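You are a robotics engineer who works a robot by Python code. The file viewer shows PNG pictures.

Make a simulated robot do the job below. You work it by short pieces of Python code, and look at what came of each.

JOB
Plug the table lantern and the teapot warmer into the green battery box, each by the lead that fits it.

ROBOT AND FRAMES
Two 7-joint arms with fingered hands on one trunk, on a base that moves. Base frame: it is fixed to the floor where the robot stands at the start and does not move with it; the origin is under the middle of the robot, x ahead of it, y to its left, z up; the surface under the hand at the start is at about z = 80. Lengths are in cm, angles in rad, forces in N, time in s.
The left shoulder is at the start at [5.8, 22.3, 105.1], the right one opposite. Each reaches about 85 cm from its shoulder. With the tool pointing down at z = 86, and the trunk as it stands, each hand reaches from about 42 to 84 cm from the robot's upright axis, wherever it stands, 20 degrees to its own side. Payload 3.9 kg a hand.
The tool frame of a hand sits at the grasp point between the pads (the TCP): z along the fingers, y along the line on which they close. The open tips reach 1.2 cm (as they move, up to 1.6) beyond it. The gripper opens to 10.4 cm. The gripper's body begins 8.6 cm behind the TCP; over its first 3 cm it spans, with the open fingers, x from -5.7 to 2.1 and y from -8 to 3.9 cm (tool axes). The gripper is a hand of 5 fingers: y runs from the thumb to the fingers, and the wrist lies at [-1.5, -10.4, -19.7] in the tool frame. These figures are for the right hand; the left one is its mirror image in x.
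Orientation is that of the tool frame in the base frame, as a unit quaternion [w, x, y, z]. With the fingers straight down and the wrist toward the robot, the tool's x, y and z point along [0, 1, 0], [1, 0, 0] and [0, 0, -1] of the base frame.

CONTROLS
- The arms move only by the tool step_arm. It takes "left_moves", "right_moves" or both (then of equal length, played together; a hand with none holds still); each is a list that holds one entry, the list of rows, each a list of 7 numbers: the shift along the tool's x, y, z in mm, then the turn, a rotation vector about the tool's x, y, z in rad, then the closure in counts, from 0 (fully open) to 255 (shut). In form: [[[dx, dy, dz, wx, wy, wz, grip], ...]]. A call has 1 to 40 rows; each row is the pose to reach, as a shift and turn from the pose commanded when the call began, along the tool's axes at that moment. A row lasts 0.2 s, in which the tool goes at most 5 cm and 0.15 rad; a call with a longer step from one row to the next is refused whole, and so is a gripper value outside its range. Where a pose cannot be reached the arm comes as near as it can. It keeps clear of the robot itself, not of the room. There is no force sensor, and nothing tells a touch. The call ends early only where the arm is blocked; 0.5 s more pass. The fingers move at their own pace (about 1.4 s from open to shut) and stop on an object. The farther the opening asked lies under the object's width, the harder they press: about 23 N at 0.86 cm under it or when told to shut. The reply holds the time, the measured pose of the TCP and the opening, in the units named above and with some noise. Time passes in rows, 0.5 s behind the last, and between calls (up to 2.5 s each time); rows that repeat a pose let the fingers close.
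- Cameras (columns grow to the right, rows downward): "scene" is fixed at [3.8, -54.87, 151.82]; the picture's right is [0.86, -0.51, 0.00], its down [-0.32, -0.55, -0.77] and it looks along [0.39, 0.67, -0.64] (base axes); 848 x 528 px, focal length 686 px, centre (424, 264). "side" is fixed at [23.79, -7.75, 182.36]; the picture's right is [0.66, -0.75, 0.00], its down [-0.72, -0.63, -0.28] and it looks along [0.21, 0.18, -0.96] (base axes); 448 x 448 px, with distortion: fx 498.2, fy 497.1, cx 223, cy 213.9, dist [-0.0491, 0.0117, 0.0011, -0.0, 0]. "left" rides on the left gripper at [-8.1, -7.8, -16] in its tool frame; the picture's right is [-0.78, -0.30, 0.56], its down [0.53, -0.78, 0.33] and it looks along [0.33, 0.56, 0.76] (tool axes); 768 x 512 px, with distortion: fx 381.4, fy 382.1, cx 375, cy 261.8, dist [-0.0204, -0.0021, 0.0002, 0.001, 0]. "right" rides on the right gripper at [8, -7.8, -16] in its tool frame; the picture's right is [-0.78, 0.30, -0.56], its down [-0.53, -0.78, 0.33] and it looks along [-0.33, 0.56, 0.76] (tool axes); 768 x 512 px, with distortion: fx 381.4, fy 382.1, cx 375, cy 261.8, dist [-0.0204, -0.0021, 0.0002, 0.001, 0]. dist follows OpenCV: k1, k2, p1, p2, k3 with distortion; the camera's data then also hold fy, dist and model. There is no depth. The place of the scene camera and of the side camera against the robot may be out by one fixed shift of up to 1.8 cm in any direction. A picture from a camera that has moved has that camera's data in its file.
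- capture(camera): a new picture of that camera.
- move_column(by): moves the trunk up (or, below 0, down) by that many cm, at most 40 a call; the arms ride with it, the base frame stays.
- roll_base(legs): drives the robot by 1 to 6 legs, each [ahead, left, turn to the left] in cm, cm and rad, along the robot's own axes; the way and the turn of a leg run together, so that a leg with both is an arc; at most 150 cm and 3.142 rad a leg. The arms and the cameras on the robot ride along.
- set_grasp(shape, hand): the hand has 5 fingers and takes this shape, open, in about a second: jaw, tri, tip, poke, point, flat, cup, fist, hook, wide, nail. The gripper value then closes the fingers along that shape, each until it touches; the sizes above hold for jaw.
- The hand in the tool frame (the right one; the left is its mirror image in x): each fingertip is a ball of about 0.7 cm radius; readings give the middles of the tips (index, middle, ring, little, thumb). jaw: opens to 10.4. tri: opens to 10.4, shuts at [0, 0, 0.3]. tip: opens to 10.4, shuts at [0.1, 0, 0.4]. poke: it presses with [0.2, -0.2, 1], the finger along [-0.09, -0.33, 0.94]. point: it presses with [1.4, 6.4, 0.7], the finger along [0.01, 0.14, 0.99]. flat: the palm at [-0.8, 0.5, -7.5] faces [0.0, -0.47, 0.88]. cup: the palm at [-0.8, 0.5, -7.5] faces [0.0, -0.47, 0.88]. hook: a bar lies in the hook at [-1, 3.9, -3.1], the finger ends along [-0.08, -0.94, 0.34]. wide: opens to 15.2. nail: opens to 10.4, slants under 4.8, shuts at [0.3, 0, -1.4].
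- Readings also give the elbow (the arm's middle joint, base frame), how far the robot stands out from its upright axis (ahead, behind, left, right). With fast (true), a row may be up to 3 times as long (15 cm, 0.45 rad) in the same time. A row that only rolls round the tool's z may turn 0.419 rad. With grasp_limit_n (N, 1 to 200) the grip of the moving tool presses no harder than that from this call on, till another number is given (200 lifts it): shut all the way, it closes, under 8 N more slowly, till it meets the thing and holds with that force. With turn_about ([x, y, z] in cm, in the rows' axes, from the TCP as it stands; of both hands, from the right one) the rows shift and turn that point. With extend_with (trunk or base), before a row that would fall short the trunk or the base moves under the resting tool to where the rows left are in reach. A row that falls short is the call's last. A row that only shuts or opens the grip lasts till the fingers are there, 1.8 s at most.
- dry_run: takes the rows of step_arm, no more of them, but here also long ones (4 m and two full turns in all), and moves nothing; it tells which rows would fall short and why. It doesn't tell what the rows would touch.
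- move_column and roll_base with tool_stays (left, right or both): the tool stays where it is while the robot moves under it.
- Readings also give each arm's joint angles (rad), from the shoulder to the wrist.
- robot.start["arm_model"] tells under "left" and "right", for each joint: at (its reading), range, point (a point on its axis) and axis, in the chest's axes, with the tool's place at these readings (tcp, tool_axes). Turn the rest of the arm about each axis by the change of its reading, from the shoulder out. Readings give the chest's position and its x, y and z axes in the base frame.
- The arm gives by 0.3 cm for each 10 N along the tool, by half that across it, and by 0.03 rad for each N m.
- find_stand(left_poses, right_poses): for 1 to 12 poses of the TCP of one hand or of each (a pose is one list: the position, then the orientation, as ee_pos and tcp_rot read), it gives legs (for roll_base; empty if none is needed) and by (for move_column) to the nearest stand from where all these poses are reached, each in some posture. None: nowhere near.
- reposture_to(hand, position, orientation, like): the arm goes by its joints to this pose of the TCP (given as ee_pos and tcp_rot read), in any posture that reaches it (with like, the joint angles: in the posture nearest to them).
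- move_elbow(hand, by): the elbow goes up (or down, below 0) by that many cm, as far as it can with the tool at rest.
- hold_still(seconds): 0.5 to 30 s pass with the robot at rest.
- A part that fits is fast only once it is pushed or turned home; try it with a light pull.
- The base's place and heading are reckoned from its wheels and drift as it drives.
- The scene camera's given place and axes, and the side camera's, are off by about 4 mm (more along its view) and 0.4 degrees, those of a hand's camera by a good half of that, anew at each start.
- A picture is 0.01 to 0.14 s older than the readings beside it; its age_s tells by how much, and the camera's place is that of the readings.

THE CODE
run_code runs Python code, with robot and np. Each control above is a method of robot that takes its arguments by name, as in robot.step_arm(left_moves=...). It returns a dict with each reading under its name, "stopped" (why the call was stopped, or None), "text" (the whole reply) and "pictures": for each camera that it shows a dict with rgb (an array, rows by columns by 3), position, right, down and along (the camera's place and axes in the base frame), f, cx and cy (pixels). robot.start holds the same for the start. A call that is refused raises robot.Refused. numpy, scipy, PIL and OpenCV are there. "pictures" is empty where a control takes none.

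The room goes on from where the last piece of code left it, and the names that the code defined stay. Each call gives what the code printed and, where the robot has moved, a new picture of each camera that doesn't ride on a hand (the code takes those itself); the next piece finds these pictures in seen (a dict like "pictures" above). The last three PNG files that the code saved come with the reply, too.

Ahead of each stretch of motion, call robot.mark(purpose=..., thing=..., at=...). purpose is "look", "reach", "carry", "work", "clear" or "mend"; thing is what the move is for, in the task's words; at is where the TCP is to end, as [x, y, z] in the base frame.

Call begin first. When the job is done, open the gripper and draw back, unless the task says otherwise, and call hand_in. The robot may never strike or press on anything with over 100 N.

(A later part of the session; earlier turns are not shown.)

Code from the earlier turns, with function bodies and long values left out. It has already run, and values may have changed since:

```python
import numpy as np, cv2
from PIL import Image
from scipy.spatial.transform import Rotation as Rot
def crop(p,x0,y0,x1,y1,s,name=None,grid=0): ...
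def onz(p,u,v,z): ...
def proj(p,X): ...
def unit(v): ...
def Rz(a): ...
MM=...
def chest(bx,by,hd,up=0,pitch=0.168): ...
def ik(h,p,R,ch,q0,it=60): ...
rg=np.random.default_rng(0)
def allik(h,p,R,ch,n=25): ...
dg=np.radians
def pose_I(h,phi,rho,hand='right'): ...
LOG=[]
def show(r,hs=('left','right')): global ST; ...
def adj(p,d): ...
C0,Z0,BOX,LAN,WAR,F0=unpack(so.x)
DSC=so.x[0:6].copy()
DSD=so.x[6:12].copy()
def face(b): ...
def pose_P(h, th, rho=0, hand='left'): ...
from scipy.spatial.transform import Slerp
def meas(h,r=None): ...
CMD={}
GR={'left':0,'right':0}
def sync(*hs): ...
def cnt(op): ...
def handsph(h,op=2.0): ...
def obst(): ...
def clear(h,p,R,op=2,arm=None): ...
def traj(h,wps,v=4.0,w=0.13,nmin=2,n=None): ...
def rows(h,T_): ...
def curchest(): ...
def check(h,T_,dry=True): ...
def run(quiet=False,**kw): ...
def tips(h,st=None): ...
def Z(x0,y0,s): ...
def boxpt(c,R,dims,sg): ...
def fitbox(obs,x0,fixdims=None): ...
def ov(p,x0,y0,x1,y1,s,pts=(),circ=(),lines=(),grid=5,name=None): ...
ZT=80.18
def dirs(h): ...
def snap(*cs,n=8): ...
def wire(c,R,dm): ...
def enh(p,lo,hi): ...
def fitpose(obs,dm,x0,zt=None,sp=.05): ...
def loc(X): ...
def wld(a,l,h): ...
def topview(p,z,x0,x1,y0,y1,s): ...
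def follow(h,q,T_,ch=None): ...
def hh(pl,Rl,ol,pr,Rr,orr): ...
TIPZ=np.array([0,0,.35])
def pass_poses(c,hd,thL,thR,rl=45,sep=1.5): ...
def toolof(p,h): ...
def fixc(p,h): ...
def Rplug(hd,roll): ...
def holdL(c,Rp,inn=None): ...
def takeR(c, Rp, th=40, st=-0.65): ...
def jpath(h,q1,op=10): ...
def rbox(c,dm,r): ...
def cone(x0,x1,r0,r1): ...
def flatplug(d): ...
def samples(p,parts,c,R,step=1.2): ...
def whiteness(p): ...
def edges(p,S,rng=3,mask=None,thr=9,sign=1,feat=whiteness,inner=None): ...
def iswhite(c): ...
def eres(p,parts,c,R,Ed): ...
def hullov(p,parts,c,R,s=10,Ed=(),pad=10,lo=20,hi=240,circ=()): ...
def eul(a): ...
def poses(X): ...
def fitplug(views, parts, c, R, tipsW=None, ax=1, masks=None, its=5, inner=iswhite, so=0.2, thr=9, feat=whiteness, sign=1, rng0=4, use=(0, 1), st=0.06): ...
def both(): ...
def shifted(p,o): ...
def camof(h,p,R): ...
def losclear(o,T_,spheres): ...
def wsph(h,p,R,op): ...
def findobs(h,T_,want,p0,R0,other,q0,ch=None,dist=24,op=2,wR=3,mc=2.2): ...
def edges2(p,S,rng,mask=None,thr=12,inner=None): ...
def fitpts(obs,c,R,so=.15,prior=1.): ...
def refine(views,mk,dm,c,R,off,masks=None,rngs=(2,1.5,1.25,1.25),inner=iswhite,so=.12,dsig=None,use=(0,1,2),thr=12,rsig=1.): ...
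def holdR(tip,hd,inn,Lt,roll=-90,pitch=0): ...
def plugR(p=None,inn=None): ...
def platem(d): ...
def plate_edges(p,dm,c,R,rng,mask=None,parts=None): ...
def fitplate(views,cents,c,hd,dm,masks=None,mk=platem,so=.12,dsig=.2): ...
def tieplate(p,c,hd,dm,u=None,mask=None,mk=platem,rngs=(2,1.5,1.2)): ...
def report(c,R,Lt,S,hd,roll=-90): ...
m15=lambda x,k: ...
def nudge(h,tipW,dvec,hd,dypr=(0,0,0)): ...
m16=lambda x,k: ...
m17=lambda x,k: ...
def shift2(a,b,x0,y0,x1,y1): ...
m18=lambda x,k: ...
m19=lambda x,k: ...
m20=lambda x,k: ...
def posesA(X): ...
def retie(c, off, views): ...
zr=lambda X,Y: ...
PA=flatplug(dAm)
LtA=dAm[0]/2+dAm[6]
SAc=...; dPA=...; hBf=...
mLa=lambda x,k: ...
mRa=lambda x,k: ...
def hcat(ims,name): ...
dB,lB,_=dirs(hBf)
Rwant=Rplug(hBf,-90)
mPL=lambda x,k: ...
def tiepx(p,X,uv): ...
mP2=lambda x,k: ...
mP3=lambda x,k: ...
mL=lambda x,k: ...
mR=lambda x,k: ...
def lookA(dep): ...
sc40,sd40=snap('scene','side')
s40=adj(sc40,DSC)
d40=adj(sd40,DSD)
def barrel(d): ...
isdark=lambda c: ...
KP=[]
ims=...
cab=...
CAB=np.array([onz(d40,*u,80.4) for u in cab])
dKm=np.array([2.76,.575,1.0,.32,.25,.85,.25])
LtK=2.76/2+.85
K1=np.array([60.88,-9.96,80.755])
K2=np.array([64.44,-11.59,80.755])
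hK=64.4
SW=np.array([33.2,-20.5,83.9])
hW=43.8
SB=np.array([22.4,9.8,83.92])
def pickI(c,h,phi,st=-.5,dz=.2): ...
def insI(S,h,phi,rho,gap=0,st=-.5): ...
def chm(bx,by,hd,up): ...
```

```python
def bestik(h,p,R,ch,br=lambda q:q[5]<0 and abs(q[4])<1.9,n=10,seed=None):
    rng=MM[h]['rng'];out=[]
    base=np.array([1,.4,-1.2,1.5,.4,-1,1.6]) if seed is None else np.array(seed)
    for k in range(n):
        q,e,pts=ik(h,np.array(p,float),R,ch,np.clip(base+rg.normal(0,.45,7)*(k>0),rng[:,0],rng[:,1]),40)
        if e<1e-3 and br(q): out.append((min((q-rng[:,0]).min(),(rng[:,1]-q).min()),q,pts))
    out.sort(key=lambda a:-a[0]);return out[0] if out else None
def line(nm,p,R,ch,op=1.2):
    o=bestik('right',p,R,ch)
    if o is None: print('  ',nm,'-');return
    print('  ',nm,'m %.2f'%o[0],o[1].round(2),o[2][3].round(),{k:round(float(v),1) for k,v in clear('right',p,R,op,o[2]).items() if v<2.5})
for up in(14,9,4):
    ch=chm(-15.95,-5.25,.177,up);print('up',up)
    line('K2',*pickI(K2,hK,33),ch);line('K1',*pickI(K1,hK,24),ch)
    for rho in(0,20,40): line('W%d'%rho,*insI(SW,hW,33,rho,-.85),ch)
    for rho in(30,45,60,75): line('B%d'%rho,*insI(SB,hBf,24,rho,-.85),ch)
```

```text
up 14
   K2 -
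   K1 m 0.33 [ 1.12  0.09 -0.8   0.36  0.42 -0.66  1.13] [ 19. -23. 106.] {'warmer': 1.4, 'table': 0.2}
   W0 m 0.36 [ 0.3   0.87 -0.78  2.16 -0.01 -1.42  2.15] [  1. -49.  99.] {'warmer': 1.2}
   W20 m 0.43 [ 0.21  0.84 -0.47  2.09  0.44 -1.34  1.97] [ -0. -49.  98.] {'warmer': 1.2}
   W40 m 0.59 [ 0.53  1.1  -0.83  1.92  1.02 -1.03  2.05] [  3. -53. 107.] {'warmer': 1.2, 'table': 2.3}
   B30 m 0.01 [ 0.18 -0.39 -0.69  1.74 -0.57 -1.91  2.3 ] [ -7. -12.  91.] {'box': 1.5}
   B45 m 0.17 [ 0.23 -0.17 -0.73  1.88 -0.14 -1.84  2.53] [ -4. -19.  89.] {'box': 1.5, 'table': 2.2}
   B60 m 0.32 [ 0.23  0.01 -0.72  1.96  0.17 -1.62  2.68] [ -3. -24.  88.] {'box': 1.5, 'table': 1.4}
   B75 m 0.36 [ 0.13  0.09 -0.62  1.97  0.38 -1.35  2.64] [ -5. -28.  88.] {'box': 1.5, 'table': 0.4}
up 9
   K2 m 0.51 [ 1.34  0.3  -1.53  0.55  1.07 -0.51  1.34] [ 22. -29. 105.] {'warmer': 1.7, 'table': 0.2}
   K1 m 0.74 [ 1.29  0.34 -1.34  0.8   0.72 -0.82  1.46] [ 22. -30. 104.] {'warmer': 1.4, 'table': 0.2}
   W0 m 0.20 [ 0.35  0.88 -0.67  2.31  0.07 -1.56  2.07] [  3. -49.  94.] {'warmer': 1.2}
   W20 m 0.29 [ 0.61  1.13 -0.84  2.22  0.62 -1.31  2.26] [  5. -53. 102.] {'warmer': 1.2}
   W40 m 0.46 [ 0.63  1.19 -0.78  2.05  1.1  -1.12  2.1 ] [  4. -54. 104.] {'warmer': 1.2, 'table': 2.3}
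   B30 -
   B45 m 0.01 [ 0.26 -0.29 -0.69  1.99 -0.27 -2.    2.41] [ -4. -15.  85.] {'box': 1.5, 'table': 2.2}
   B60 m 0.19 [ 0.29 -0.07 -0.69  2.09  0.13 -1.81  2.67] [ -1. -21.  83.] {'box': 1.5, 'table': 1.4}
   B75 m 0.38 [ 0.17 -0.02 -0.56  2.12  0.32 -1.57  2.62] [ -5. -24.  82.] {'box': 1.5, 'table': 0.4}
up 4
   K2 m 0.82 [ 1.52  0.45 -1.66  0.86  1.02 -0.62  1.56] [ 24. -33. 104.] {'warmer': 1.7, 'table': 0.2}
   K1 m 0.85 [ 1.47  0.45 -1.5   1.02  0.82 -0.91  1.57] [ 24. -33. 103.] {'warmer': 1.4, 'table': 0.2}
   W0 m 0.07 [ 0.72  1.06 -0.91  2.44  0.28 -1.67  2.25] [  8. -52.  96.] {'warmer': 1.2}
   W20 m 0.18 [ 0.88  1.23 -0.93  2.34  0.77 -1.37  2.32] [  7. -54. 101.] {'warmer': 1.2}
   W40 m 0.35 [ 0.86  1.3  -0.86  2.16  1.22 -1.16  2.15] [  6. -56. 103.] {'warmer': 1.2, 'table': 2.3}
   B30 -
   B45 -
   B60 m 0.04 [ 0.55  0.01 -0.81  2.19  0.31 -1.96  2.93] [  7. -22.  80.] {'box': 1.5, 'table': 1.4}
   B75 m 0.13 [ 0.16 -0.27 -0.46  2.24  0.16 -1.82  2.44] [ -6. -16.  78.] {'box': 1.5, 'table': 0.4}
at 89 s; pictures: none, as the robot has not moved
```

```python
def line2(nm,p,R,ch,op=1.2):
    o=bestik('right',p,R,ch,lambda q:q[5]>0 and q[4]<-.3,12,[1.4,.4,-1.5,1.5,-2,1.1,-.5])
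    if o is None: print('  ',nm,'-');return
    print('  ',nm,'m %.2f'%o[0],o[1].round(2),o[2][3].round(),{k:round(float(v),1) for k,v in clear('right',p,R,op,o[2]).items() if v<2.5})
for up in(10,7,4):
    ch=chm(-15.95,-5.25,.177,up);print('up',up)
    line2('K2',*pickI(K2,hK,33),ch);line2('K1',*pickI(K1,hK,24),ch)
    for rho in(20,35,50): line2('W%d'%rho,*insI(SW,hW,33,rho,-.85),ch)
    for rho in(20,35,50,65): line2('B%d'%rho,*insI(SB,hBf,24,rho,-.85),ch)
for L in LOG:
    print(L['clock'],np.round(L['right_joint angles'],2),L['right_elbow'],L['chest position'])
```

```text
up 10
   K2 m 0.41 [ 1.31  0.25 -1.5   0.45 -2.02  0.48 -1.9 ] [ 22. -27. 106.] {'warmer': 1.7, 'table': 0.2}
   K1 m 0.70 [ 1.41  0.31 -1.77  0.74 -2.15  0.67 -1.55] [ 23. -29. 108.] {'warmer': 1.4, 'table': 0.2}
   W20 m 0.31 [ 0.69  1.15 -0.97  2.2  -2.54  1.25 -0.84] [  5. -54. 104.] {'warmer': 1.2}
   W35 m 0.44 [ 0.64  1.17 -0.84  2.08 -2.18  1.12 -0.99] [  4. -54. 105.] {'warmer': 1.2, 'table': 2.4}
   W50 m 0.59 [ 0.6   1.17 -0.76  1.92 -1.82  1.07 -1.18] [  4. -54. 104.] {'warmer': 1.2, 'table': 1.8}
   B20 m 0.28 [ 1.53 -0.1  -1.85  1.71 -1.95  1.73  0.48] [ 21. -16. 112.] {'box': 1.5}
   B35 m 0.45 [ 1.57  0.05 -1.89  1.88 -2.03  1.47  0.6 ] [ 23. -21. 113.] {'box': 1.5, 'table': 2.4}
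   B50 m 0.51 [ 1.24  0.27 -1.62  2.01 -2.34  1.48  0.47] [ 21. -28. 103.] {'box': 1.5, 'table': 2.1}
   B65 m 0.43 [ 1.36  0.4  -1.82  2.08 -2.43  1.06  0.67] [ 22. -32. 107.] {'box': 1.5, 'table': 1.0}
up 7
   K2 m 0.66 [ 1.46  0.37 -1.75  0.7  -2.02  0.51 -1.63] [ 23. -31. 106.] {'warmer': 1.7, 'table': 0.2}
   K1 m 0.68 [ 1.5   0.39 -1.75  0.9  -2.18  0.75 -1.5 ] [ 24. -32. 107.] {'warmer': 1.4, 'table': 0.2}
   W20 m 0.24 [ 0.58  1.12 -0.71  2.27 -2.48  1.38 -0.92] [  5. -53.  99.] {'warmer': 1.2}
   W35 m 0.37 [ 0.5   1.12 -0.53  2.15 -2.16  1.3  -1.05] [  4. -54.  99.] {'warmer': 1.2, 'table': 2.4}
   W50 m 0.52 [ 0.86  1.28 -0.98  1.99 -1.73  1.03 -1.13] [  5. -55. 105.] {'warmer': 1.2, 'table': 1.8}
   B20 m 0.28 [ 1.66 -0.11 -1.84  1.76 -1.84  1.73  0.52] [ 22. -15. 112.] {'box': 1.5}
   B35 m 0.38 [ 1.55  0.08 -1.74  1.94 -2.04  1.63  0.56] [ 24. -21. 108.] {'box': 1.5, 'table': 2.4}
   B50 m 0.44 [ 1.31  0.26 -1.57  2.07 -2.28  1.55  0.5 ] [ 22. -28. 101.] {'box': 1.5, 'table': 2.1}
   B65 m 0.36 [ 1.2   0.42 -1.54  2.15 -2.41  1.29  0.5 ] [ 21. -33.  99.] {'box': 1.5, 'table': 1.0}
up 4
   K2 m 0.77 [ 1.57  0.44 -1.8   0.86 -2.05  0.57 -1.53] [ 24. -33. 105.] {'warmer': 1.7, 'table': 0.2}
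   K1 m 0.71 [ 1.61  0.44 -1.8   1.02 -2.16  0.81 -1.46] [ 24. -33. 106.] {'warmer': 1.4, 'table': 0.2}
   W20 m 0.18 [ 1.05  1.26 -1.13  2.34 -2.36  1.32 -0.77] [  8. -55. 103.] {'warmer': 1.2}
   W35 m 0.31 [ 1.14  1.33 -1.19  2.21 -2.01  1.12 -0.89] [  6. -56. 105.] {'warmer': 1.2, 'table': 2.4}
   W50 m 0.46 [ 0.81  1.29 -0.8   2.05 -1.7   1.13 -1.11] [  5. -56. 102.] {'warmer': 1.2, 'table': 1.8}
   B20 m 0.28 [ 1.8  -0.12 -1.82  1.81 -1.74  1.72  0.55] [ 23. -15. 112.] {'box': 1.5}
   B35 m 0.46 [ 1.75  0.05 -1.78  1.98 -1.88  1.55  0.63] [ 25. -20. 111.] {'box': 1.5, 'table': 2.4}
   B50 m 0.39 [ 1.44  0.25 -1.56  2.12 -2.18  1.58  0.56] [ 24. -27. 101.] {'box': 1.5, 'table': 2.1}
   B65 m 0.30 [ 0.98  0.35 -1.22  2.21 -2.45  1.57  0.31] [ 18. -31.  89.] {'box': 1.5, 'table': 1.0}
0.9 [ 2.1   0.3  -1.13  1.82 -1.76  1.98 -1.72] [35.65, -29.98, 117.45] [1.91, 0.32, 105.73]
3.6 [ 1.72  0.38 -1.38  1.96 -2.02  1.74 -1.64] [32.76, -32.62, 124.36] [-2.31, 0.17, 120.13]
8.5 [ 1.72  0.38 -1.38  1.96 -2.02  1.74 -1.64] [32.76, -32.62, 124.36] [-2.28, 0.13, 120.13]
10.4 [ 1.72  0.38 -1.38  1.96 -2.02  1.74 -1.64] [32.76, -32.62, 124.36] [-2.27, 0.16, 120.04]
11.7 [ 1.72  0.38 -1.38  1.96 -2.02  1.74 -1.64] [32.76, -32.62, 124.36] [-2.28, 0.16, 120.04]
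13.4 [ 1.72  0.38 -1.38  1.96 -2.02  1.74 -1.64] [32.76, -32.62, 124.36] [-2.27, 0.17, 120.04]
16.8 [ 1.72  0.38 -1.38  1.96 -2.02  1.74 -1.64] [32.76, -32.62, 124.36] [-2.28, 0.16, 120.04]
18.5 [ 1.72  0.38 -1.38  1.96 -2.02  1.74 -1.64] [32.69, -32.56, 124.12] [-2.09, 0.22, 120.04]
20.7 [ 1.72  0.38 -1.38  1.96 -2.02  1.74 -1.64] [32.49, -32.83, 124.32] [-2.12, 0.23, 120.04]
23.8 [ 1.72  0.38 -1.38  1.96 -2.02  1.74 -1.64] [32.46, -32.63, 124.35] [-2.23, 0.16, 120.25]
24.9 [ 1.72  0.38 -1.38  1.96 -2.02  1.74 -1.64] [32.46, -32.63, 124.35] [-2.24, 0.16, 120.25]
29.5 [ 1.08  0.58 -1.59  2.39 -0.39 -0.71  0.93] [26.51, -38.63, 106.29] [-2.4, 0.12, 120.23]
32.0 [ 0.98  0.4  -1.51  2.06 -0.38 -0.31  1.09] [27.36, -33.01, 102.26] [-2.27, 0.25, 119.97]
33.2 [ 0.94  0.35 -1.5   1.99 -0.41 -0.28  1.08] [26.45, -31.72, 101.01] [-2.26, 0.26, 119.97]
34.6 [ 0.94  0.35 -1.5   1.99 -0.4  -0.28  1.08] [27.01, -31.65, 101.02] [-2.26, 0.26, 119.97]
37.4 [ 0.94  0.35 -1.5   1.99 -0.41 -0.28  1.08] [26.49, -31.56, 101.31] [-2.23, 0.29, 120.01]
42.3 [ 1.36  0.13 -1.98  1.73  0.22 -0.65  0.48] [33.31, -24.94, 111.75] [-2.22, 0.26, 120.1]
43.4 [ 1.35  0.14 -1.97  1.74  0.17 -0.65  0.47] [33.18, -24.96, 111.02] [-2.21, 0.25, 120.1]
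44.9 [ 1.35  0.14 -1.97  1.72  0.18 -0.63  0.46] [33.29, -25.03, 111.67] [-2.29, 0.3, 119.99]
46.6 [ 1.35  0.13 -1.97  1.71  0.18 -0.62  0.46] [33.15, -24.87, 111.42] [-2.32, 0.28, 119.99]
48.0 [ 1.36  0.13 -1.97  1.7   0.19 -0.61  0.46] [33.15, -24.87, 111.7] [-2.44, 0.17, 120.12]
49.3 [ 1.36  0.14 -1.97  1.69  0.2  -0.59  0.45] [33.13, -24.88, 111.59] [-2.44, 0.19, 120.12]
50.4 [ 1.36  0.13 -1.98  1.7   0.18 -0.61  0.48] [33.18, -24.67, 111.76] [-2.31, 0.24, 120.06]
52.1 [ 1.35  0.14 -1.98  1.71  0.17 -0.63  0.48] [33.02, -24.68, 111.48] [-2.2, 0.3, 119.99]
55.9 [ 0.88  0.6  -1.41  2.32 -0.29 -0.39  0.78] [23.25, -39.03, 102.17] [-2.31, 0.09, 119.99]
58.9 [ 0.89  0.6  -1.41  2.32 -0.29 -0.39  0.78] [23.25, -39.03, 102.17] [-2.26, 0.11, 120.03]
61.4 [ 0.89  0.6  -1.41  2.32 -0.29 -0.39  0.78] [23.25, -39.03, 102.17] [-2.26, 0.1, 120.03]
64.8 [ 0.89  0.6  -1.41  2.32 -0.29 -0.39  0.78] [23.25, -39.03, 102.17] [-2.32, 0.11, 120.03]
67.4 [ 0.94  0.32 -1.48  2.08 -0.2  -0.46  0.77] [27.13, -30.79, 100.78] [-2.39, 0.17, 119.99]
69.9 [ 0.93  0.3  -1.48  2.01 -0.2  -0.43  0.77] [26.84, -30.1, 100.49] [-2.39, 0.17, 119.99]
72.8 [ 0.93  0.3  -1.48  2.01 -0.2  -0.42  0.77] [26.74, -30.25, 100.42] [-2.36, 0.21, 120.03]
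74.8 [ 0.93  0.3  -1.48  2.01 -0.2  -0.42  0.77] [15.5, -30.12, 100.66] [-18.62, -5.47, 120.01]
78.6 [ 1.27  0.02 -1.9   1.8   0.23 -0.97  0.49] [19.61, -20.15, 108.89] [-18.37, -5.19, 120.04]
80.2 [ 1.33  0.   -1.97  1.79  0.26 -0.92  0.36] [20.14, -19.71, 110.57] [-18.36, -5.19, 120.04]
82.1 [ 1.21  0.04 -1.91  1.79  0.09 -1.    0.52] [19.02, -20.83, 107.22] [-18.5, -5.31, 120.03]
83.3 [ 1.22  0.05 -1.91  1.79  0.09 -0.97  0.52] [19.2, -21.17, 107.58] [-18.52, -5.31, 120.03]
84.3 [ 1.22  0.05 -1.9   1.78  0.1  -0.96  0.51] [19.12, -21.04, 107.73] [-18.53, -5.39, 120.11]
85.1 [ 1.22  0.05 -1.9   1.78  0.1  -0.94  0.51] [19.11, -21.39, 107.16] [-18.6, -5.46, 120.03]
86.2 [ 1.25  0.04 -1.91  1.76  0.16 -0.94  0.47] [19.4, -20.91, 108.34] [-18.58, -5.41, 120.03]
87.1 [ 1.25  0.04 -1.91  1.76  0.16 -0.93  0.47] [19.4, -20.91, 108.34] [-18.71, -5.27, 120.12]
87.9 [ 1.26  0.03 -1.92  1.76  0.16 -0.96  0.49] [19.3, -20.46, 108.41] [-18.41, -5.36, 120.1]
89.0 [ 1.25  0.02 -1.92  1.77  0.15 -0.98  0.49] [19.33, -20.17, 108.22] [-18.36, -5.37, 120.11]
at 89 s; pictures: none, as the robot has not moved
```

```python
ch9=chm(-15.95,-5.25,.177,9)
pW,RW=insI(SW,hW,33,35,0)
pl0,Rl0=CMD['left'];ql=np.array(ST['left_joint angles'])
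print(pl0,Rl0,camof('left',pl0,Rl0)['position'],MM['left']['rng'].T)
DW=np.array(dirs(hW))
OBS=[]
for wv in([-.35,.82,.45],[-.5,.75,.42],[-.3,.75,.58]):
  for yaw in(0,30):
    want=np.array(wv)@DW
    R0=Rz(dg(yaw))@Rl0;cm=camof('left',np.zeros(3),R0);p0=SW+24*unit(want)-cm['position']
    OBS.append(findobs('left',SW,want,p0,R0,('right',pW,RW,1.2),ql,ch9,dist=24,wR=1.5))
```

```text
[24.3 29.3 91.3] [[ 0.855  0.391  0.34 ]
 [ 0.516 -0.592 -0.618]
 [-0.04   0.705 -0.708]] [ 8.912 39.657 97.402] [[-1.152 -0.401 -2.566  0.035 -2.862 -2.007 -3.002]
 [ 2.967  2.566  2.566  2.513  2.862  2.007  3.002]]
p [ 30.848 -20.1    92.433] cam [ 13.285 -11.935  94.922] D 24.3 dir [-0.819  0.352  0.453] px [480.006 440.534] clear 2.2 hands 4.0 los 4.3 turn 0.28 
 q [ 0.367 -0.168 -0.717  1.742  0.617 -0.618 -0.666] 0.0 elbow [-5.147 12.621 84.514] armclear 2.2
p [ 32.754 -13.391  92.733] cam [ 13.388 -12.053  94.847] D 24.2 dir [-0.82   0.35   0.453] px [583.497 378.151] clear 2.2 hands 9.6 los 5.5 turn 0.21 
 q [ 0.073 -0.344 -0.538  1.856  0.28  -0.48  -0.609] 0.0 elbow [-13.12    5.903  84.265] armclear 2.2
p [ 28.258 -18.179  94.175] cam [  9.023 -14.99   95.247] D 27.3 dir [-0.887  0.202  0.416] px [498.093 446.242] clear 4.0 hands 6.6 los 4.8 turn 0.5 
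 q [-0.014 -0.35  -0.655  1.9    0.328 -0.449 -0.7  ] 0.0 elbow [-15.764   5.043  84.387] armclear 4.0
p [ 22.796 -19.91   87.471] cam [  5.842 -17.309  96.805] D 30.4 dir [-0.899  0.105  0.424] px [357.777 319.277] clear 3.7 hands 5.1 los 0.5 turn 0.2 
 q [-0.133 -0.394 -0.738  1.954 -0.097 -0.781 -0.196] 0.0 elbow [-19.027   2.99   85.356] armclear 3.7
p [ 31.988 -20.713  92.433] cam [ 15.285 -12.324  98.083] D 24.3 dir [-0.738  0.337  0.584] px [465.459 446.314] clear 2.2 hands 4.0 los 4.0 turn 0.13 
 q [ 0.495 -0.164 -0.742  1.681  0.586 -0.724 -0.391] 0.0 elbow [-1.47  13.372 86.099] armclear 2.2
p [ 34.653 -14.33   95.55 ] cam [ 15.379 -12.425  98.035] D 24.1 dir [-0.738  0.335  0.586] px [624.009 445.714] clear 5.0 hands 10.6 los 5.5 turn 0.19 
 q [ 0.191 -0.356 -0.543  1.827  0.222 -0.556 -0.465] 0.0 elbow [-9.535  6.139 84.837] armclear 5.0
at 89 s; pictures: none, as the robot has not moved
```

```python
p0,R0=CMD['right']
pU=p0+np.array([-1.0,-1.5,13.])
Tr=[(p0+[.1,.1,0],R0,cnt(2.8))]*2
CMD_=dict(CMD);GR_=dict(GR);CMD['right']=(Tr[-1][0],R0);GR['right']=cnt(2.8)
Tr+=traj('right',[(p0+[-.3,0,4],R0,cnt(2.8)),(pU,R0,cnt(2.4))],v=2.5)
CMD.update(CMD_);GR.update(GR_)
check('right',Tr)
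robot.mark(purpose='clear',thing='let go of the large plug of the white lead',at=list(pU))
r=run(right=Tr,grasp_limit_n=12)
l41,r41,_,_=both()
l41s,Ed=tieplate(l41,SAc,hBf,dPA,mask=mP3)
a=hullov(l41s,PA,SAc-(-.853+LtA)*dB,Rwant,s=10,pad=22,Ed=Ed);a.save('a.png')
Image.fromarray(l41['rgb']).save('b.png');Image.fromarray(r41['rgb']).save('c.png')
```

```text
right 10 rows; clear {'box': (1.9, 0), 'table': (3.4, 0)} q [ 1.502  0.068 -1.743  2.024  0.466 -1.147  0.428] e 0.0 elbow [ 21.598 -21.234 116.768]
every row is in reach
right fingertips at the last pose, as now bent (base frame): [[17.0, 19.0, 97.1], [14.0, 16.7, 102.2], [14.7, 16.6, 103.8], [15.3, 16.6, 105.0], [17.6, 16.2, 97.3]]
t 91.5 stopped None
right [17.02, 17.71, 97.44] [0.363, -0.081, 0.928, 0.039] open 2.36 
  tips [[0.01, 2.06, 0.42], [-0.8, -0.32, -4.67], [-2.51, -0.7, -5.51], [-3.66, -0.71, -6.2], [-0.03, -2.0, 0.25]] 
  q [1.511, 0.07, -1.745, 2.028, 0.468, -1.141, 0.433] elbow [21.82, -21.44, 117.08]
right err [0.033 0.211 0.018] rot [ 1. -2.  5.] mrad open 2.36
at 92 s; pictures: scene, side, a.png, b.png, c.png
```

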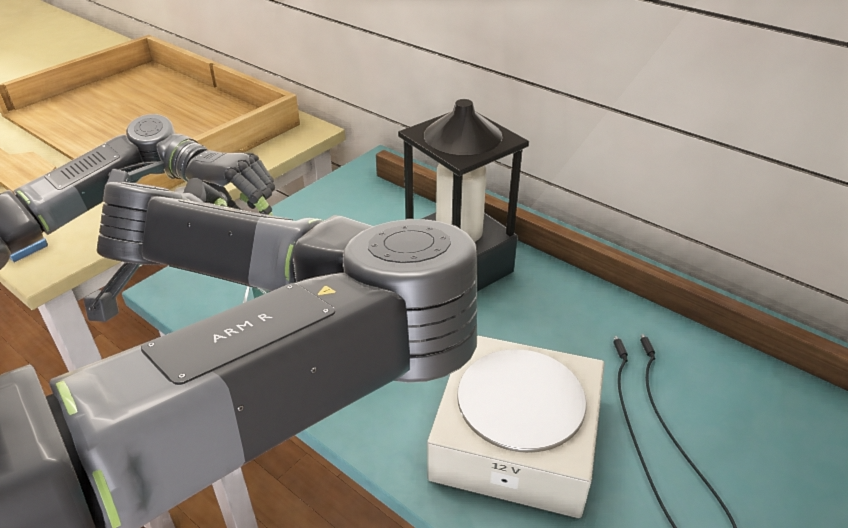

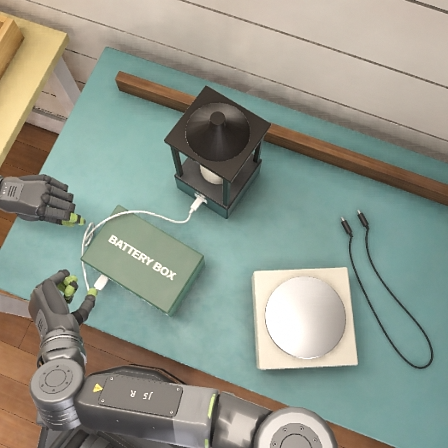

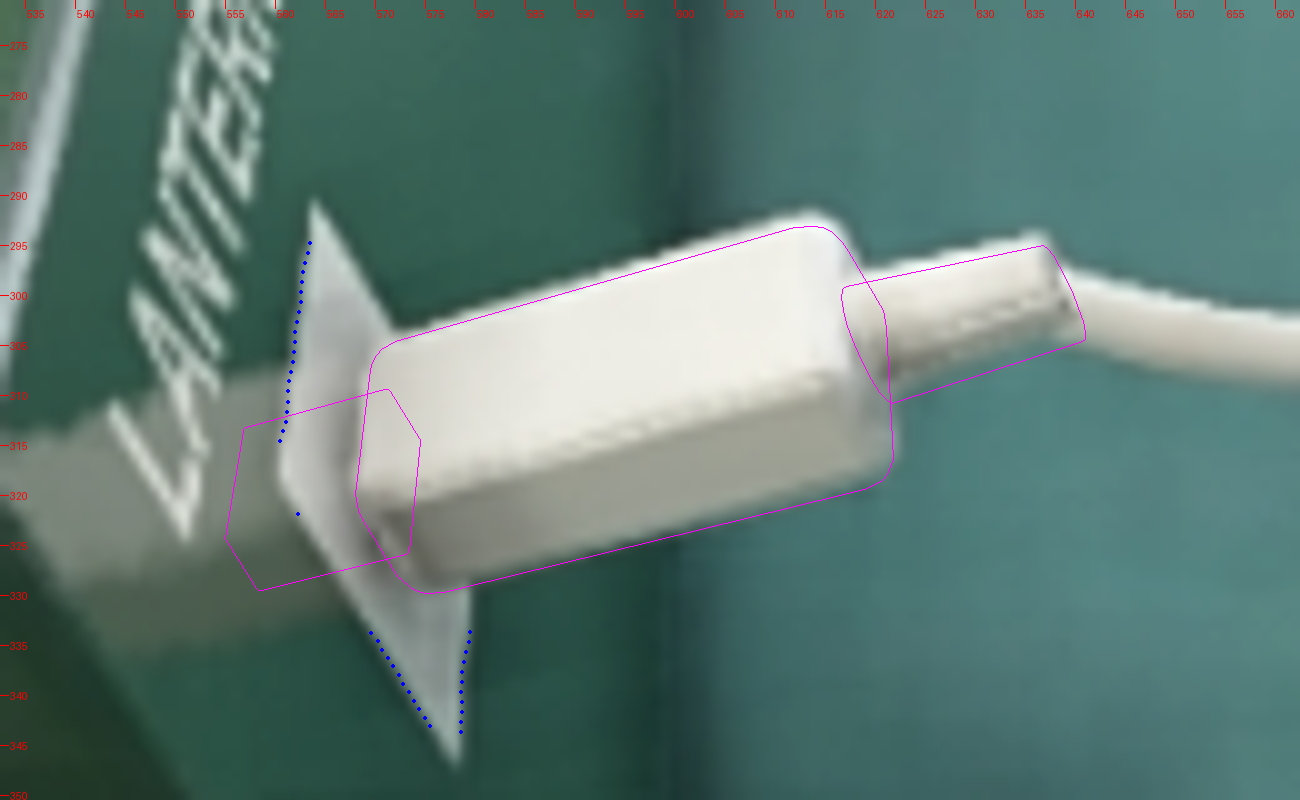

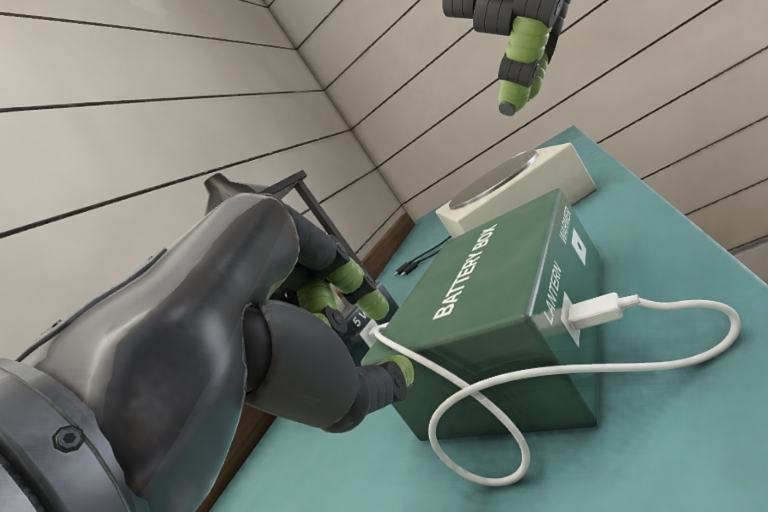

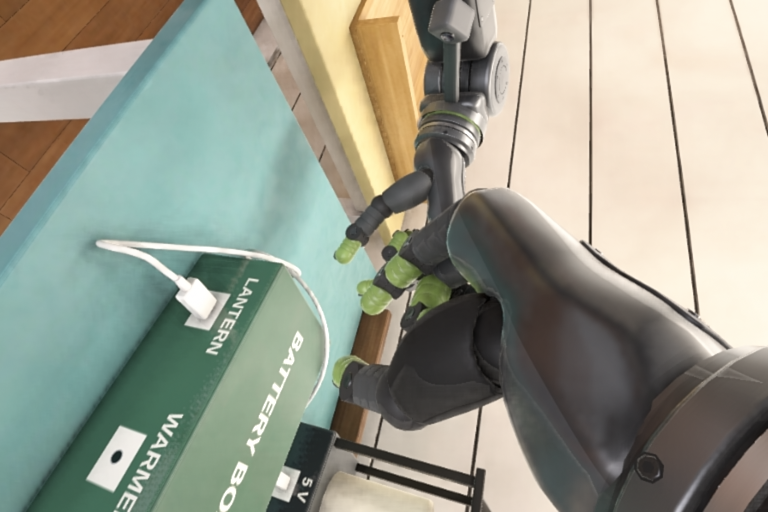

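```python
def platek(d): # plate w,h,hole radius
    P_=platem([d[0],d[1],1,1])
    return [P_[0],np.c_[np.zeros(32),d[2]*np.cos(np.arange(32)*np.pi/16),d[2]*np.sin(np.arange(32)*np.pi/16)]]
print(platem([3,2,1,.5]))
print(proj(r41,SB),proj(l41s,SB))
a=ov(r41,70,410,165,505,9,pts=[SB]);b=ov(l41s,560,220,600,275,15,pts=[SB]);hcat([a,b],'a.png')
```

```text
[array([[ 0. ,  1.5,  1. ],
       [ 0. ,  1.5, -1. ],
       [ 0. , -1.5, -1. ],
       [ 0. , -1.5,  1. ]]), array([[ 0.  ,  0.5 ,  0.25],
       [ 0.  ,  0.5 , -0.25],
       [ 0.  , -0.5 , -0.25],
       [ 0.  , -0.5 ,  0.25]])]
[[119.816 457.217]] [[579.844 246.213]]
at 92 s; pictures: a.png
```

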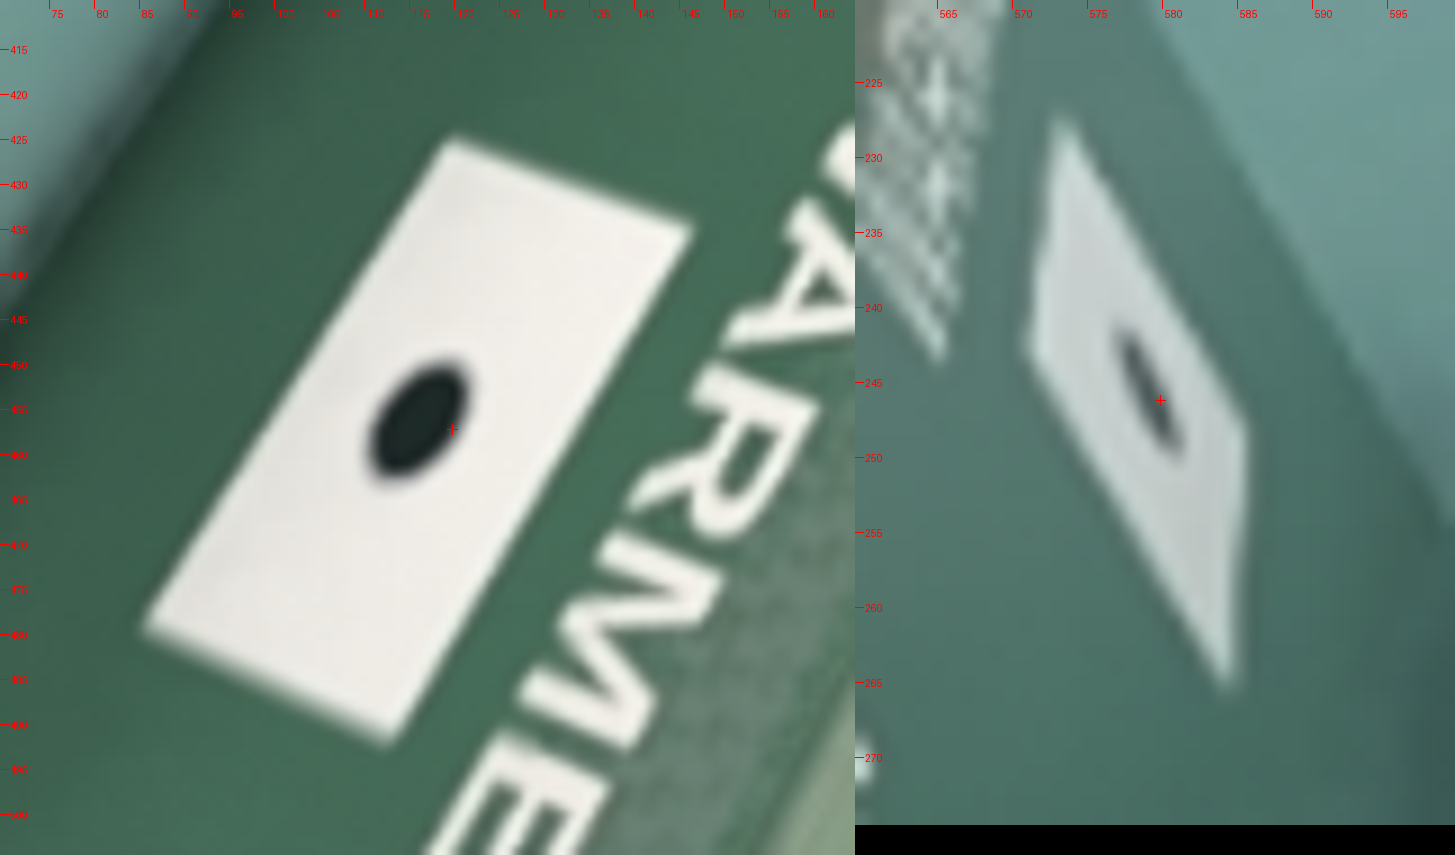

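```python
SBc,hBk,dPK,offB,EDb=fitplate([l41s,r41],[(579,246),(116,456.4)],SB,hBf,[3.03,2.25,.33],mk=platek)
print('on face?',(SBc-SAc)@np.array(dirs(hBf)).T)
pk,Rk=pickI(K2,hK,33);pre=pk+np.array([0,0,8.])-1.5*dirs(hK)[0]
robot.mark(purpose='reach',thing='outer plug of the black lead',at=list(pk))
r=robot.move_column(by=-5,tool_stays='both');show(r);sync()
print(ST['chest position'],ST['chest axes'],ST['trunk travel left (down, up)'])
for seed in([1.55,.35,-1.7,.75,-2.0,.6,-1.7],[1.5,.4,-1.5,.75,-2.2,.7,-1.7]):
    q,e,pts=ik('right',pre,Rk,curchest(),seed);print(q,e,pts[3],jpath('right',q,2.4))
```

```text
plate [22.328  9.716 83.934] hd 10.11 [3.034 2.26  0.329] med 0.08 [82, 181]
[[ 0.174 -0.015  0.023]
 [-0.174  0.015 -0.023]]
on face? [ -0.146 -10.068   0.013]
t 93.1 stopped None
left [24.32, 29.35, 91.33] [0.372, 0.888, 0.256, 0.085] open 1.98 
  tips [[-0.15, 1.84, 0.4], [0.93, -0.38, -4.66], [2.54, -0.65, -5.55], [3.67, -0.91, -6.16], [-0.04, -1.88, 0.33]] 
  q [0.302, 0.738, 0.038, 1.548, 2.075, -1.309, -1.225] elbow [-13.54, 40.27, 91.91]
right [17.06, 17.73, 97.46] [0.363, -0.081, 0.928, 0.039] open 2.36 
  tips [[0.01, 2.06, 0.42], [-0.8, -0.32, -4.67], [-2.51, -0.7, -5.51], [-3.66, -0.71, -6.2], [-0.03, -2.0, 0.25]] 
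  q [1.627, 0.065, -1.641, 2.075, 0.602, -1.208, 0.4] elbow [22.53, -20.88, 114.74]
[-17.51, -5.17, 115.09] [[0.9823, 0.178, -0.0582], [-0.1784, 0.984, -0.002], [0.0569, 0.0123, 0.9983]] [-26.5, 12.6]
[ 1.508  0.433 -1.703  0.776 -1.971  0.609 -1.701] 1.0784784910337445e-05 [ 22.237 -32.964 111.023] ({'box': 9.7, 'lbase': 10.4, 'roof': -1.9, 'cone': -2.1, 'candle': -0.3, 'post': -1.5, 'warmer': 7.3, 'table': 8.2, 'other': 7.66}, 27.4, array([[ 16.907,  17.529,  97.507],
       [ 30.692,  22.585, 106.712],
       [ 39.687,  21.88 , 113.178],
       [ 46.091,  18.646, 110.779],
       [ 54.921,   8.892,  99.889],
       [ 63.493, -13.566,  89.249]]))
[ 1.428  0.435 -1.482  0.776 -2.108  0.679 -1.76 ] 6.8640995697440605e-06 [ 21.912 -33.064 109.039] ({'box': 9.7, 'lbase': 11.8, 'roof': -1.9, 'cone': -2.6, 'candle': 0.2, 'post': -0.7, 'warmer': 7.8, 'table': 8.2, 'other': 7.93}, 29.9, array([[ 16.907,  17.529,  97.507],
       [ 30.519,  23.071, 108.595],
       [ 39.207,  22.04 , 116.31 ],
       [ 45.614,  18.827, 113.95 ],
       [ 55.044,   9.302, 101.957],
       [ 63.493, -13.566,  89.249]]))
at 93 s; pictures: scene, side
```

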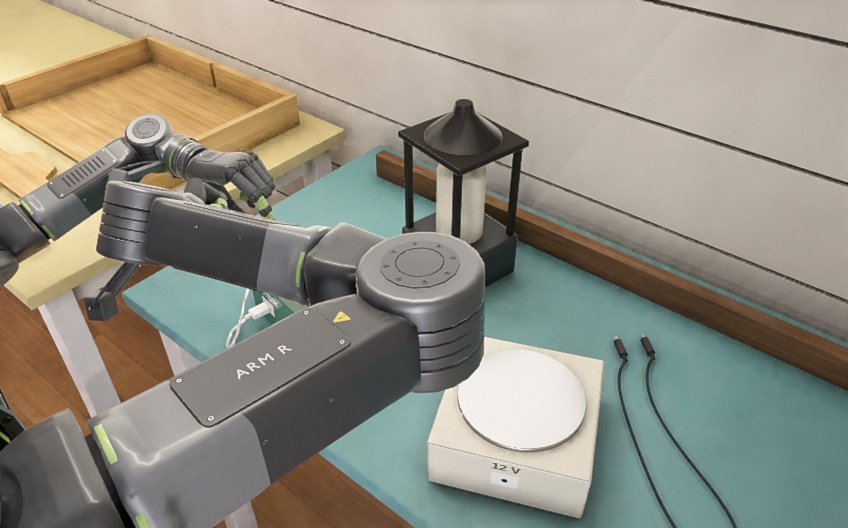

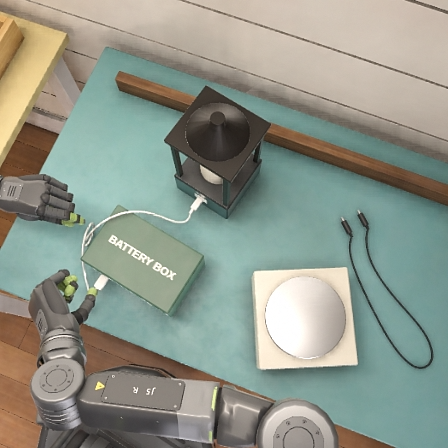

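```python
def chm(bx,by,hd,up):
    dx=np.interp(up,[0,9,14,21],[0,-3.4,-4.25,-4.5]);d=Rz(hd)@[dx,0,0];return chest(bx+d[0],by+d[1],hd,up*1.03,np.interp(up,[0,9,14,21],[.168,.058,.023,.01]))
print(chm(-15.95,-5.25,.177,9)[0],curchest()[0])
for bx,by,hd,up in((-15.95,-5.25,.177,9),(-15.95,-5.25,.177,20),(-26,-7,.177,9),(-26,-7,.177,16),(-20,-5,-.2,9),(-20,-5,-.2,16),(-26,-5,-.2,9)):
    ch=chm(bx,by,hd,up);print(bx,by,hd,up)
    for rho in(35,50,62):
        p,R=insI(SBc,hBf,24,rho,-.85)
        o=bestik('right',p,R,ch,n=8,seed=[.3,0,-.7,1.9,0,-1.6,2.5])
        print('   ',rho,'-' if o is None else ('m %.2f'%o[0],o[1].round(2),o[2][3].round()))
```

```text
[-17.46   -5.215 115.   ] [-17.51  -5.17 115.09]
-15.95 -5.25 0.177 9
    35 -
    50 ('m 0.07', array([ 0.19, -0.33, -0.61,  2.01, -0.25, -1.92,  2.35]), array([ -6., -14.,  85.]))
    62 ('m 0.25', array([ 0.32, -0.01, -0.71,  2.08,  0.22, -1.76,  2.73]), array([ -0., -23.,  84.]))
-15.95 -5.25 0.177 20
    35 ('m 0.23', array([ 0.27, -0.14, -0.86,  1.67, -0.2 , -1.78,  2.63]), array([ -3., -19.,  95.]))
    50 ('m 0.34', array([ 0.2 , -0.02, -0.78,  1.78,  0.01, -1.58,  2.66]), array([ -4., -23.,  94.]))
    62 ('m 0.41', array([ 0.11,  0.01, -0.66,  1.82,  0.15, -1.39,  2.58]), array([ -6., -25.,  94.]))
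-26 -7 0.177 9
    35 ('m 0.06', array([ 0.8 , -0.09, -0.91,  1.56,  0.24, -1.94,  2.76]), array([  2., -20.,  92.]))
    50 ('m 0.23', array([ 0.67, -0.04, -0.75,  1.68,  0.29, -1.78,  2.72]), array([ -1., -22.,  89.]))
    62 ('m 0.29', array([ 0.49, -0.12, -0.52,  1.74,  0.26, -1.67,  2.54]), array([ -6., -21.,  86.]))
-26 -7 0.177 16
    35 ('m 0.24', array([ 0.7 , -0.07, -0.96,  1.42,  0.21, -1.73,  2.77]), array([ -0., -21.,  98.]))
    50 ('m 0.35', array([ 0.53, -0.04, -0.75,  1.54,  0.22, -1.57,  2.66]), array([ -4., -23.,  94.]))
    62 ('m 0.40', array([ 0.44,  0.  , -0.64,  1.58,  0.34, -1.42,  2.6 ]), array([ -6., -25.,  93.]))
-20 -5 -0.2 9
    35 ('m 0.11', array([ 0.94, -0.26, -1.3 ,  1.53,  0.49, -1.84,  2.89]), array([  4., -22.,  96.]))
    50 ('m 0.09', array([ 0.88, -0.13, -1.23,  1.64,  0.58, -1.64,  2.91]), array([  3., -26.,  93.]))
    62 ('m 0.26', array([ 0.62, -0.14, -0.98,  1.69,  0.47, -1.58,  2.69]), array([ -3., -25.,  88.]))
-20 -5 -0.2 16
    35 ('m 0.12', array([ 0.65, -0.28, -1.2 ,  1.39,  0.2 , -1.71,  2.7 ]), array([ -2., -20.,  98.]))
    50 ('m 0.25', array([ 0.65, -0.14, -1.18,  1.5 ,  0.4 , -1.5 ,  2.75]), array([ -2., -25.,  97.]))
    62 ('m 0.30', array([ 0.59, -0.06, -1.11,  1.54,  0.52, -1.33,  2.7 ]), array([ -4., -27.,  95.]))
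-26 -5 -0.2 9
    35 ('m 0.06', array([ 0.93, -0.34, -1.14,  1.3 ,  0.38, -1.76,  2.68]), array([ -2., -20.,  96.]))
    50 ('m 0.16', array([ 0.83, -0.24, -1.03,  1.41,  0.47, -1.61,  2.66]), array([ -4., -22.,  93.]))
    62 ('m 0.16', array([ 0.67, -0.24, -0.83,  1.46,  0.45, -1.54,  2.51]), array([ -8., -22.,  90.]))
at 93 s; pictures: none, as the robot has not moved
```

```python
pl0,Rl0=CMD['left'];ql=np.array(ST['left_joint angles']);ch9=curchest()
pW,RW=insI(SW,hW,33,35,0)
want=np.array([-.33,.82,.47])@DW
R0=Rz(dg(18))@Rl0;cm=camof('left',np.zeros(3),R0);p0=SW+24*unit(want)-cm['position']
pOW,ROW=findobs('left',SW,want,p0,R0,('right',pW,RW,1.2),ql,ch9,dist=24,wR=3,mc=2.8)
pr0,Rr0=CMD['right']
sl=Slerp([0,1],Rot.from_matrix([Rr0,Rk]));print(Rot.from_matrix(Rk@Rr0.T).magnitude())
Tr=traj('right',[((29,1,99.5),sl(.35).as_matrix(),cnt(2.4)),((47,-11,97.5),sl(.72).as_matrix(),cnt(2.3)),(pre,Rk,cnt(2.2))],v=3.8,w=.115)
sl2=Slerp([0,1],Rot.from_matrix([Rl0,ROW]))
Tl=traj('left',[((24,24,97.5),sl2(.1).as_matrix()),((28,4,98),sl2(.6).as_matrix()),(pOW,ROW)],v=3.6,n=len(Tr)-4)
Tl=[(pl0,Rl0,GR['left'])]*4+Tl
check('right',Tr);check('left',Tl)
print([hh(a[0],a[1],2,b[0],b[1],2.3)[0] for a,b in zip(Tl,Tr)])
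q=np.array(ST['right_joint angles'])
for p,R,g in Tr[::2]:
    q,e,pts=ik('right',p,R,ch9,q);print(p.round(1),q.round(2),pts[3].round())
```

```text
p [ 32.726 -15.655  93.297] cam [ 13.739 -11.655  95.485] D 24.3 dir [-0.8    0.364  0.476] px [555.099 401.96 ] clear 2.8 hands 8.3 los 5.3 turn 0.23 
 q [ 0.239 -0.222 -0.623  1.795  0.364 -0.534 -0.506] 0.0 elbow [-8.976 10.381 84.03 ] armclear 2.8
2.3993231920602462
right 23 rows; clear {'warmer': (5.2, 19)} q [ 1.305  0.404 -1.131  0.776  0.821 -0.78   1.268] e 0.0 elbow [ 21.309 -32.399 105.948]
every row is in reach
right fingertips at the last pose, as now bent (base frame): [[65.3, -14.5, 88.8], [61.8, -16.6, 92.7], [60.6, -18.1, 92.4], [59.9, -19.2, 92.4], [61.7, -12.8, 88.9]]
left 23 rows; clear {'box': (4.7, 3), 'warmer': (2.7, 22), 'yellow': (-0.7, 9)} q [ 0.279 -0.169 -0.673  1.795  0.299 -0.511 -0.372] e 0.0 elbow [-8.012 12.177 83.968]
left hand would fall short: row 13, 14, 15, 16, 17, 18, 19, 20, 21, 22, 23 (row 13: the arm would meet the other arm; short by 0.5 cm and 0.0 rad; another posture of the arm reaches the last pose; with extend_with the robot looks for a place from which the rows are in reach)
left fingertips at the last pose, as now bent (base frame): [[33.5, -16.8, 94.5], [29.8, -12.8, 95.9], [30.1, -11.1, 96.3], [30.2, -9.7, 96.7], [32.0, -15.0, 91.6]]
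[11.34, 12.43, 14.29, 16.3, 17.55, 18.13, 18.01, 18.06, 18.11, 18.14, 18.17, 18.24, 16.22, 14.28, 12.8, 11.71, 11.48, 12.17, 12.05, 11.35, 11.37, 11.83, 12.2]
[17.5 16.9 97.6] [ 1.62  0.09 -1.63  2.09  0.59 -1.21  0.42] [ 23. -22. 115.]
[19.8 12.6 98.4] [ 1.58  0.25 -1.59  2.19  0.55 -1.24  0.54] [ 23. -27. 113.]
[23.   7.9 99.1] [ 1.53  0.42 -1.53  2.26  0.52 -1.24  0.66] [ 22. -33. 112.]
[26.5  3.6 99.4] [ 1.47  0.59 -1.47  2.29  0.51 -1.21  0.77] [ 21. -38. 111.]
[30.3 -0.2 99.5] [ 1.42  0.71 -1.4   2.26  0.51 -1.16  0.87] [ 19. -42. 110.]
[34.5 -4.  99.2] [ 1.37  0.81 -1.34  2.19  0.54 -1.09  0.97] [ 17. -45. 109.]
[39.2 -7.4 98.7] [ 1.33  0.87 -1.29  2.07  0.58 -1.03  1.07] [ 16. -46. 109.]
[ 44.2 -10.   98. ] [ 1.3   0.86 -1.24  1.9   0.62 -0.99  1.15] [ 16. -46. 108.]
[ 49.3 -11.6  96.9] [ 1.29  0.8  -1.21  1.7   0.67 -0.97  1.24] [ 17. -44. 108.]
[ 54.7 -12.7  94.5] [ 1.27  0.69 -1.18  1.43  0.7  -0.93  1.3 ] [ 18. -41. 107.]
[ 60.5 -13.5  91.1] [ 1.28  0.53 -1.15  1.05  0.76 -0.85  1.32] [ 20. -36. 106.]
[ 63.5 -13.6  89.2] [ 1.31  0.4  -1.13  0.78  0.82 -0.78  1.27] [ 21. -32. 106.]
at 93 s; pictures: scene, side
```

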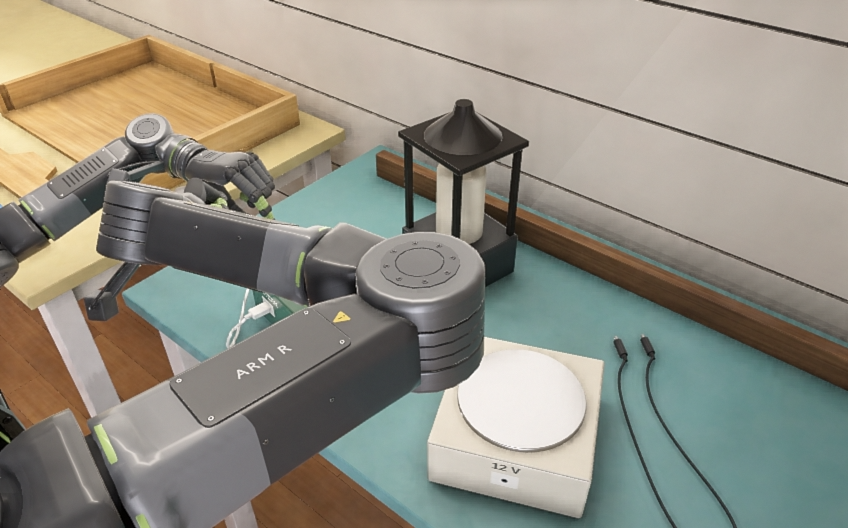

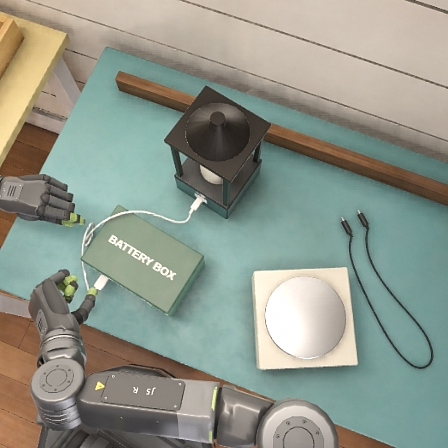

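```python
Tl=traj('left',[((25.5,23,98.5),sl2(.12).as_matrix()),((30,4,100),sl2(.6).as_matrix()),(pOW,ROW)],v=3.6,n=len(Tr)-4)
Tl=[(pl0,Rl0,GR['left'])]*4+Tl
q=np.array(ST['left_joint angles'])
for p,R,g in Tl[3::1]:
    q,e,pts=ik('left',p,R,ch9,q);print(p.round(1),q.round(2),pts[3].round(),'wrist',pts[5].round(),{k:round(float(v),1) for k,v in clear('left',p,R,2,pts).items() if v<5})
print(robot.dry_run(left_moves=[rows('left',Tl)],right_moves=[rows('right',Tr)])['text'])
print(robot.dry_run(left_moves=[rows('left',Tl[:11])],right_moves=[rows('right',Tr[:11])]).keys())
crop(sc40,0,30,360,420,4,'a.png',grid=20)
for z in(72,76,80,84): print(z,onz(s40,32,306,z),onz(s40,343,128,z),onz(d40,67,32,z),onz(s40,137,198,z))
```

```text
[24.3 29.4 91.3] [ 0.31  0.74  0.04  1.54  2.07 -1.31 -1.23] [-14.  40.  92.] wrist [15. 48. 98.] {'box': 4.6, 'yellow': -0.1}
[24.4 28.8 92.3] [ 0.31  0.74  0.04  1.57  2.07 -1.29 -1.2 ] [-14.  40.  92.] wrist [15. 48. 99.] {'box': 4.8, 'yellow': -0.1}
[24.6 27.6 94.2] [ 0.32  0.75  0.03  1.64  2.06 -1.25 -1.14] [-14.  41.  92.] wrist [ 15.  47. 101.] {'yellow': 0.1}
[25.  25.7 96.7] [ 0.34  0.76  0.02  1.73  2.03 -1.19 -1.04] [-13.  41.  93.] wrist [ 15.  45. 103.] {'yellow': 0.4}
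[25.4 23.6 98.3] [ 0.36  0.75 -0.01  1.8   1.98 -1.12 -0.97] [-13.  41.  93.] wrist [ 15.  42. 105.] {'yellow': 0.5}
[25.9 21.3 98.8] [ 0.36  0.73 -0.05  1.86  1.92 -1.05 -0.91] [-13.  40.  92.] wrist [ 15.  40. 105.] {'yellow': 0.3}
[26.5 18.6 99.2] [ 0.37  0.71 -0.1   1.93  1.83 -0.96 -0.84] [-12.  40.  92.] wrist [ 15.  37. 105.] {'yellow': 0.2}
[27.3 15.7 99.5] [ 0.39  0.68 -0.17  1.98  1.72 -0.88 -0.76] [-11.  39.  91.] wrist [ 15.  34. 105.] {'yellow': 0.4}
[28.  12.7 99.7] [ 0.42  0.64 -0.25  2.03  1.59 -0.8  -0.66] [-10.  38.  91.] wrist [ 15.  30. 105.] {'yellow': 0.9}
[28.8  9.6 99.9] [ 0.45  0.6  -0.33  2.06  1.43 -0.75 -0.55] [-9. 37. 90.] wrist [ 16.  27. 105.] {'yellow': 1.9}
[ 29.5   6.6 100. ] [ 0.48  0.53 -0.4   2.08  1.25 -0.72 -0.44] [-7. 35. 89.] wrist [ 16.  23. 105.] {'yellow': 3.5}
[ 30.    3.7 100. ] [ 0.48  0.45 -0.45  2.09  1.07 -0.71 -0.34] [-6. 33. 88.] wrist [ 16.  20. 105.] {}
[30.5  0.9 99.8] [ 0.48  0.36 -0.49  2.09  0.92 -0.72 -0.29] [-5. 30. 87.] wrist [ 16.  17. 104.] {}
[31.  -1.9 99.3] [ 0.47  0.27 -0.53  2.07  0.78 -0.72 -0.26] [-5. 27. 86.] wrist [ 16.  14. 104.] {}
[31.4 -4.7 98.5] [ 0.44  0.18 -0.57  2.04  0.66 -0.71 -0.25] [-5. 24. 85.] wrist [ 16.  11. 103.] {}
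[31.8 -7.4 97.4] [ 0.41  0.09 -0.61  2.    0.54 -0.68 -0.26] [-5. 21. 85.] wrist [ 16.   8. 102.] {}
[ 32.2 -10.2  96.2] [ 0.38  0.01 -0.64  1.94  0.44 -0.63 -0.27] [-6. 19. 84.] wrist [ 16.   5. 100.] {}
[ 32.5 -12.9  94.8] [ 0.34 -0.07 -0.67  1.88  0.35 -0.57 -0.28] [-7. 16. 84.] wrist [16.  2. 99.] {'warmer': 4.3}
[ 32.6 -14.7  93.8] [ 0.31 -0.12 -0.69  1.82  0.29 -0.53 -0.3 ] [-7. 14. 84.] wrist [16. -0. 97.] {'warmer': 3.3}
[ 32.7 -15.7  93.3] [ 0.3  -0.14 -0.7   1.79  0.26 -0.5  -0.3 ] [-8. 13. 84.] wrist [16. -1. 97.] {'warmer': 2.8}
every row is in reach
left fingertips at the last pose, as now bent (base frame): [[33.5, -16.8, 94.5], [29.8, -12.8, 95.9], [30.1, -11.1, 96.3], [30.2, -9.7, 96.7], [32.0, -15.0, 91.6]]
right fingertips at the last pose, as now bent (base frame): [[65.3, -14.5, 88.8], [61.8, -16.6, 92.7], [60.6, -18.1, 92.4], [59.9, -19.2, 92.4], [61.7, -12.8, 88.9]]
dict_keys(['stopped', 'text', 'every row is in reach', 'left fingertips at the last pose, as now bent (base frame)', 'right fingertips at the last pose, as now bent (base frame)', 'pictures'])
72 [-10.556  53.256  72.   ] [61.36  83.317 72.   ] [58.328 75.204 72.   ] [12.13  77.723 72.   ]
76 [-9.834 47.811 76.   ] [58.425 76.343 76.   ] [57.067 72.158 76.   ] [11.698 71.034 76.   ]
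80 [-9.112 42.366 80.   ] [55.49 69.37 80.  ] [55.807 69.111 80.   ] [11.267 64.346 80.   ]
84 [-8.39  36.922 84.   ] [52.555 62.396 84.   ] [54.546 66.065 84.   ] [10.835 57.657 84.   ]
at 93 s; pictures: scene, side, a.png
```

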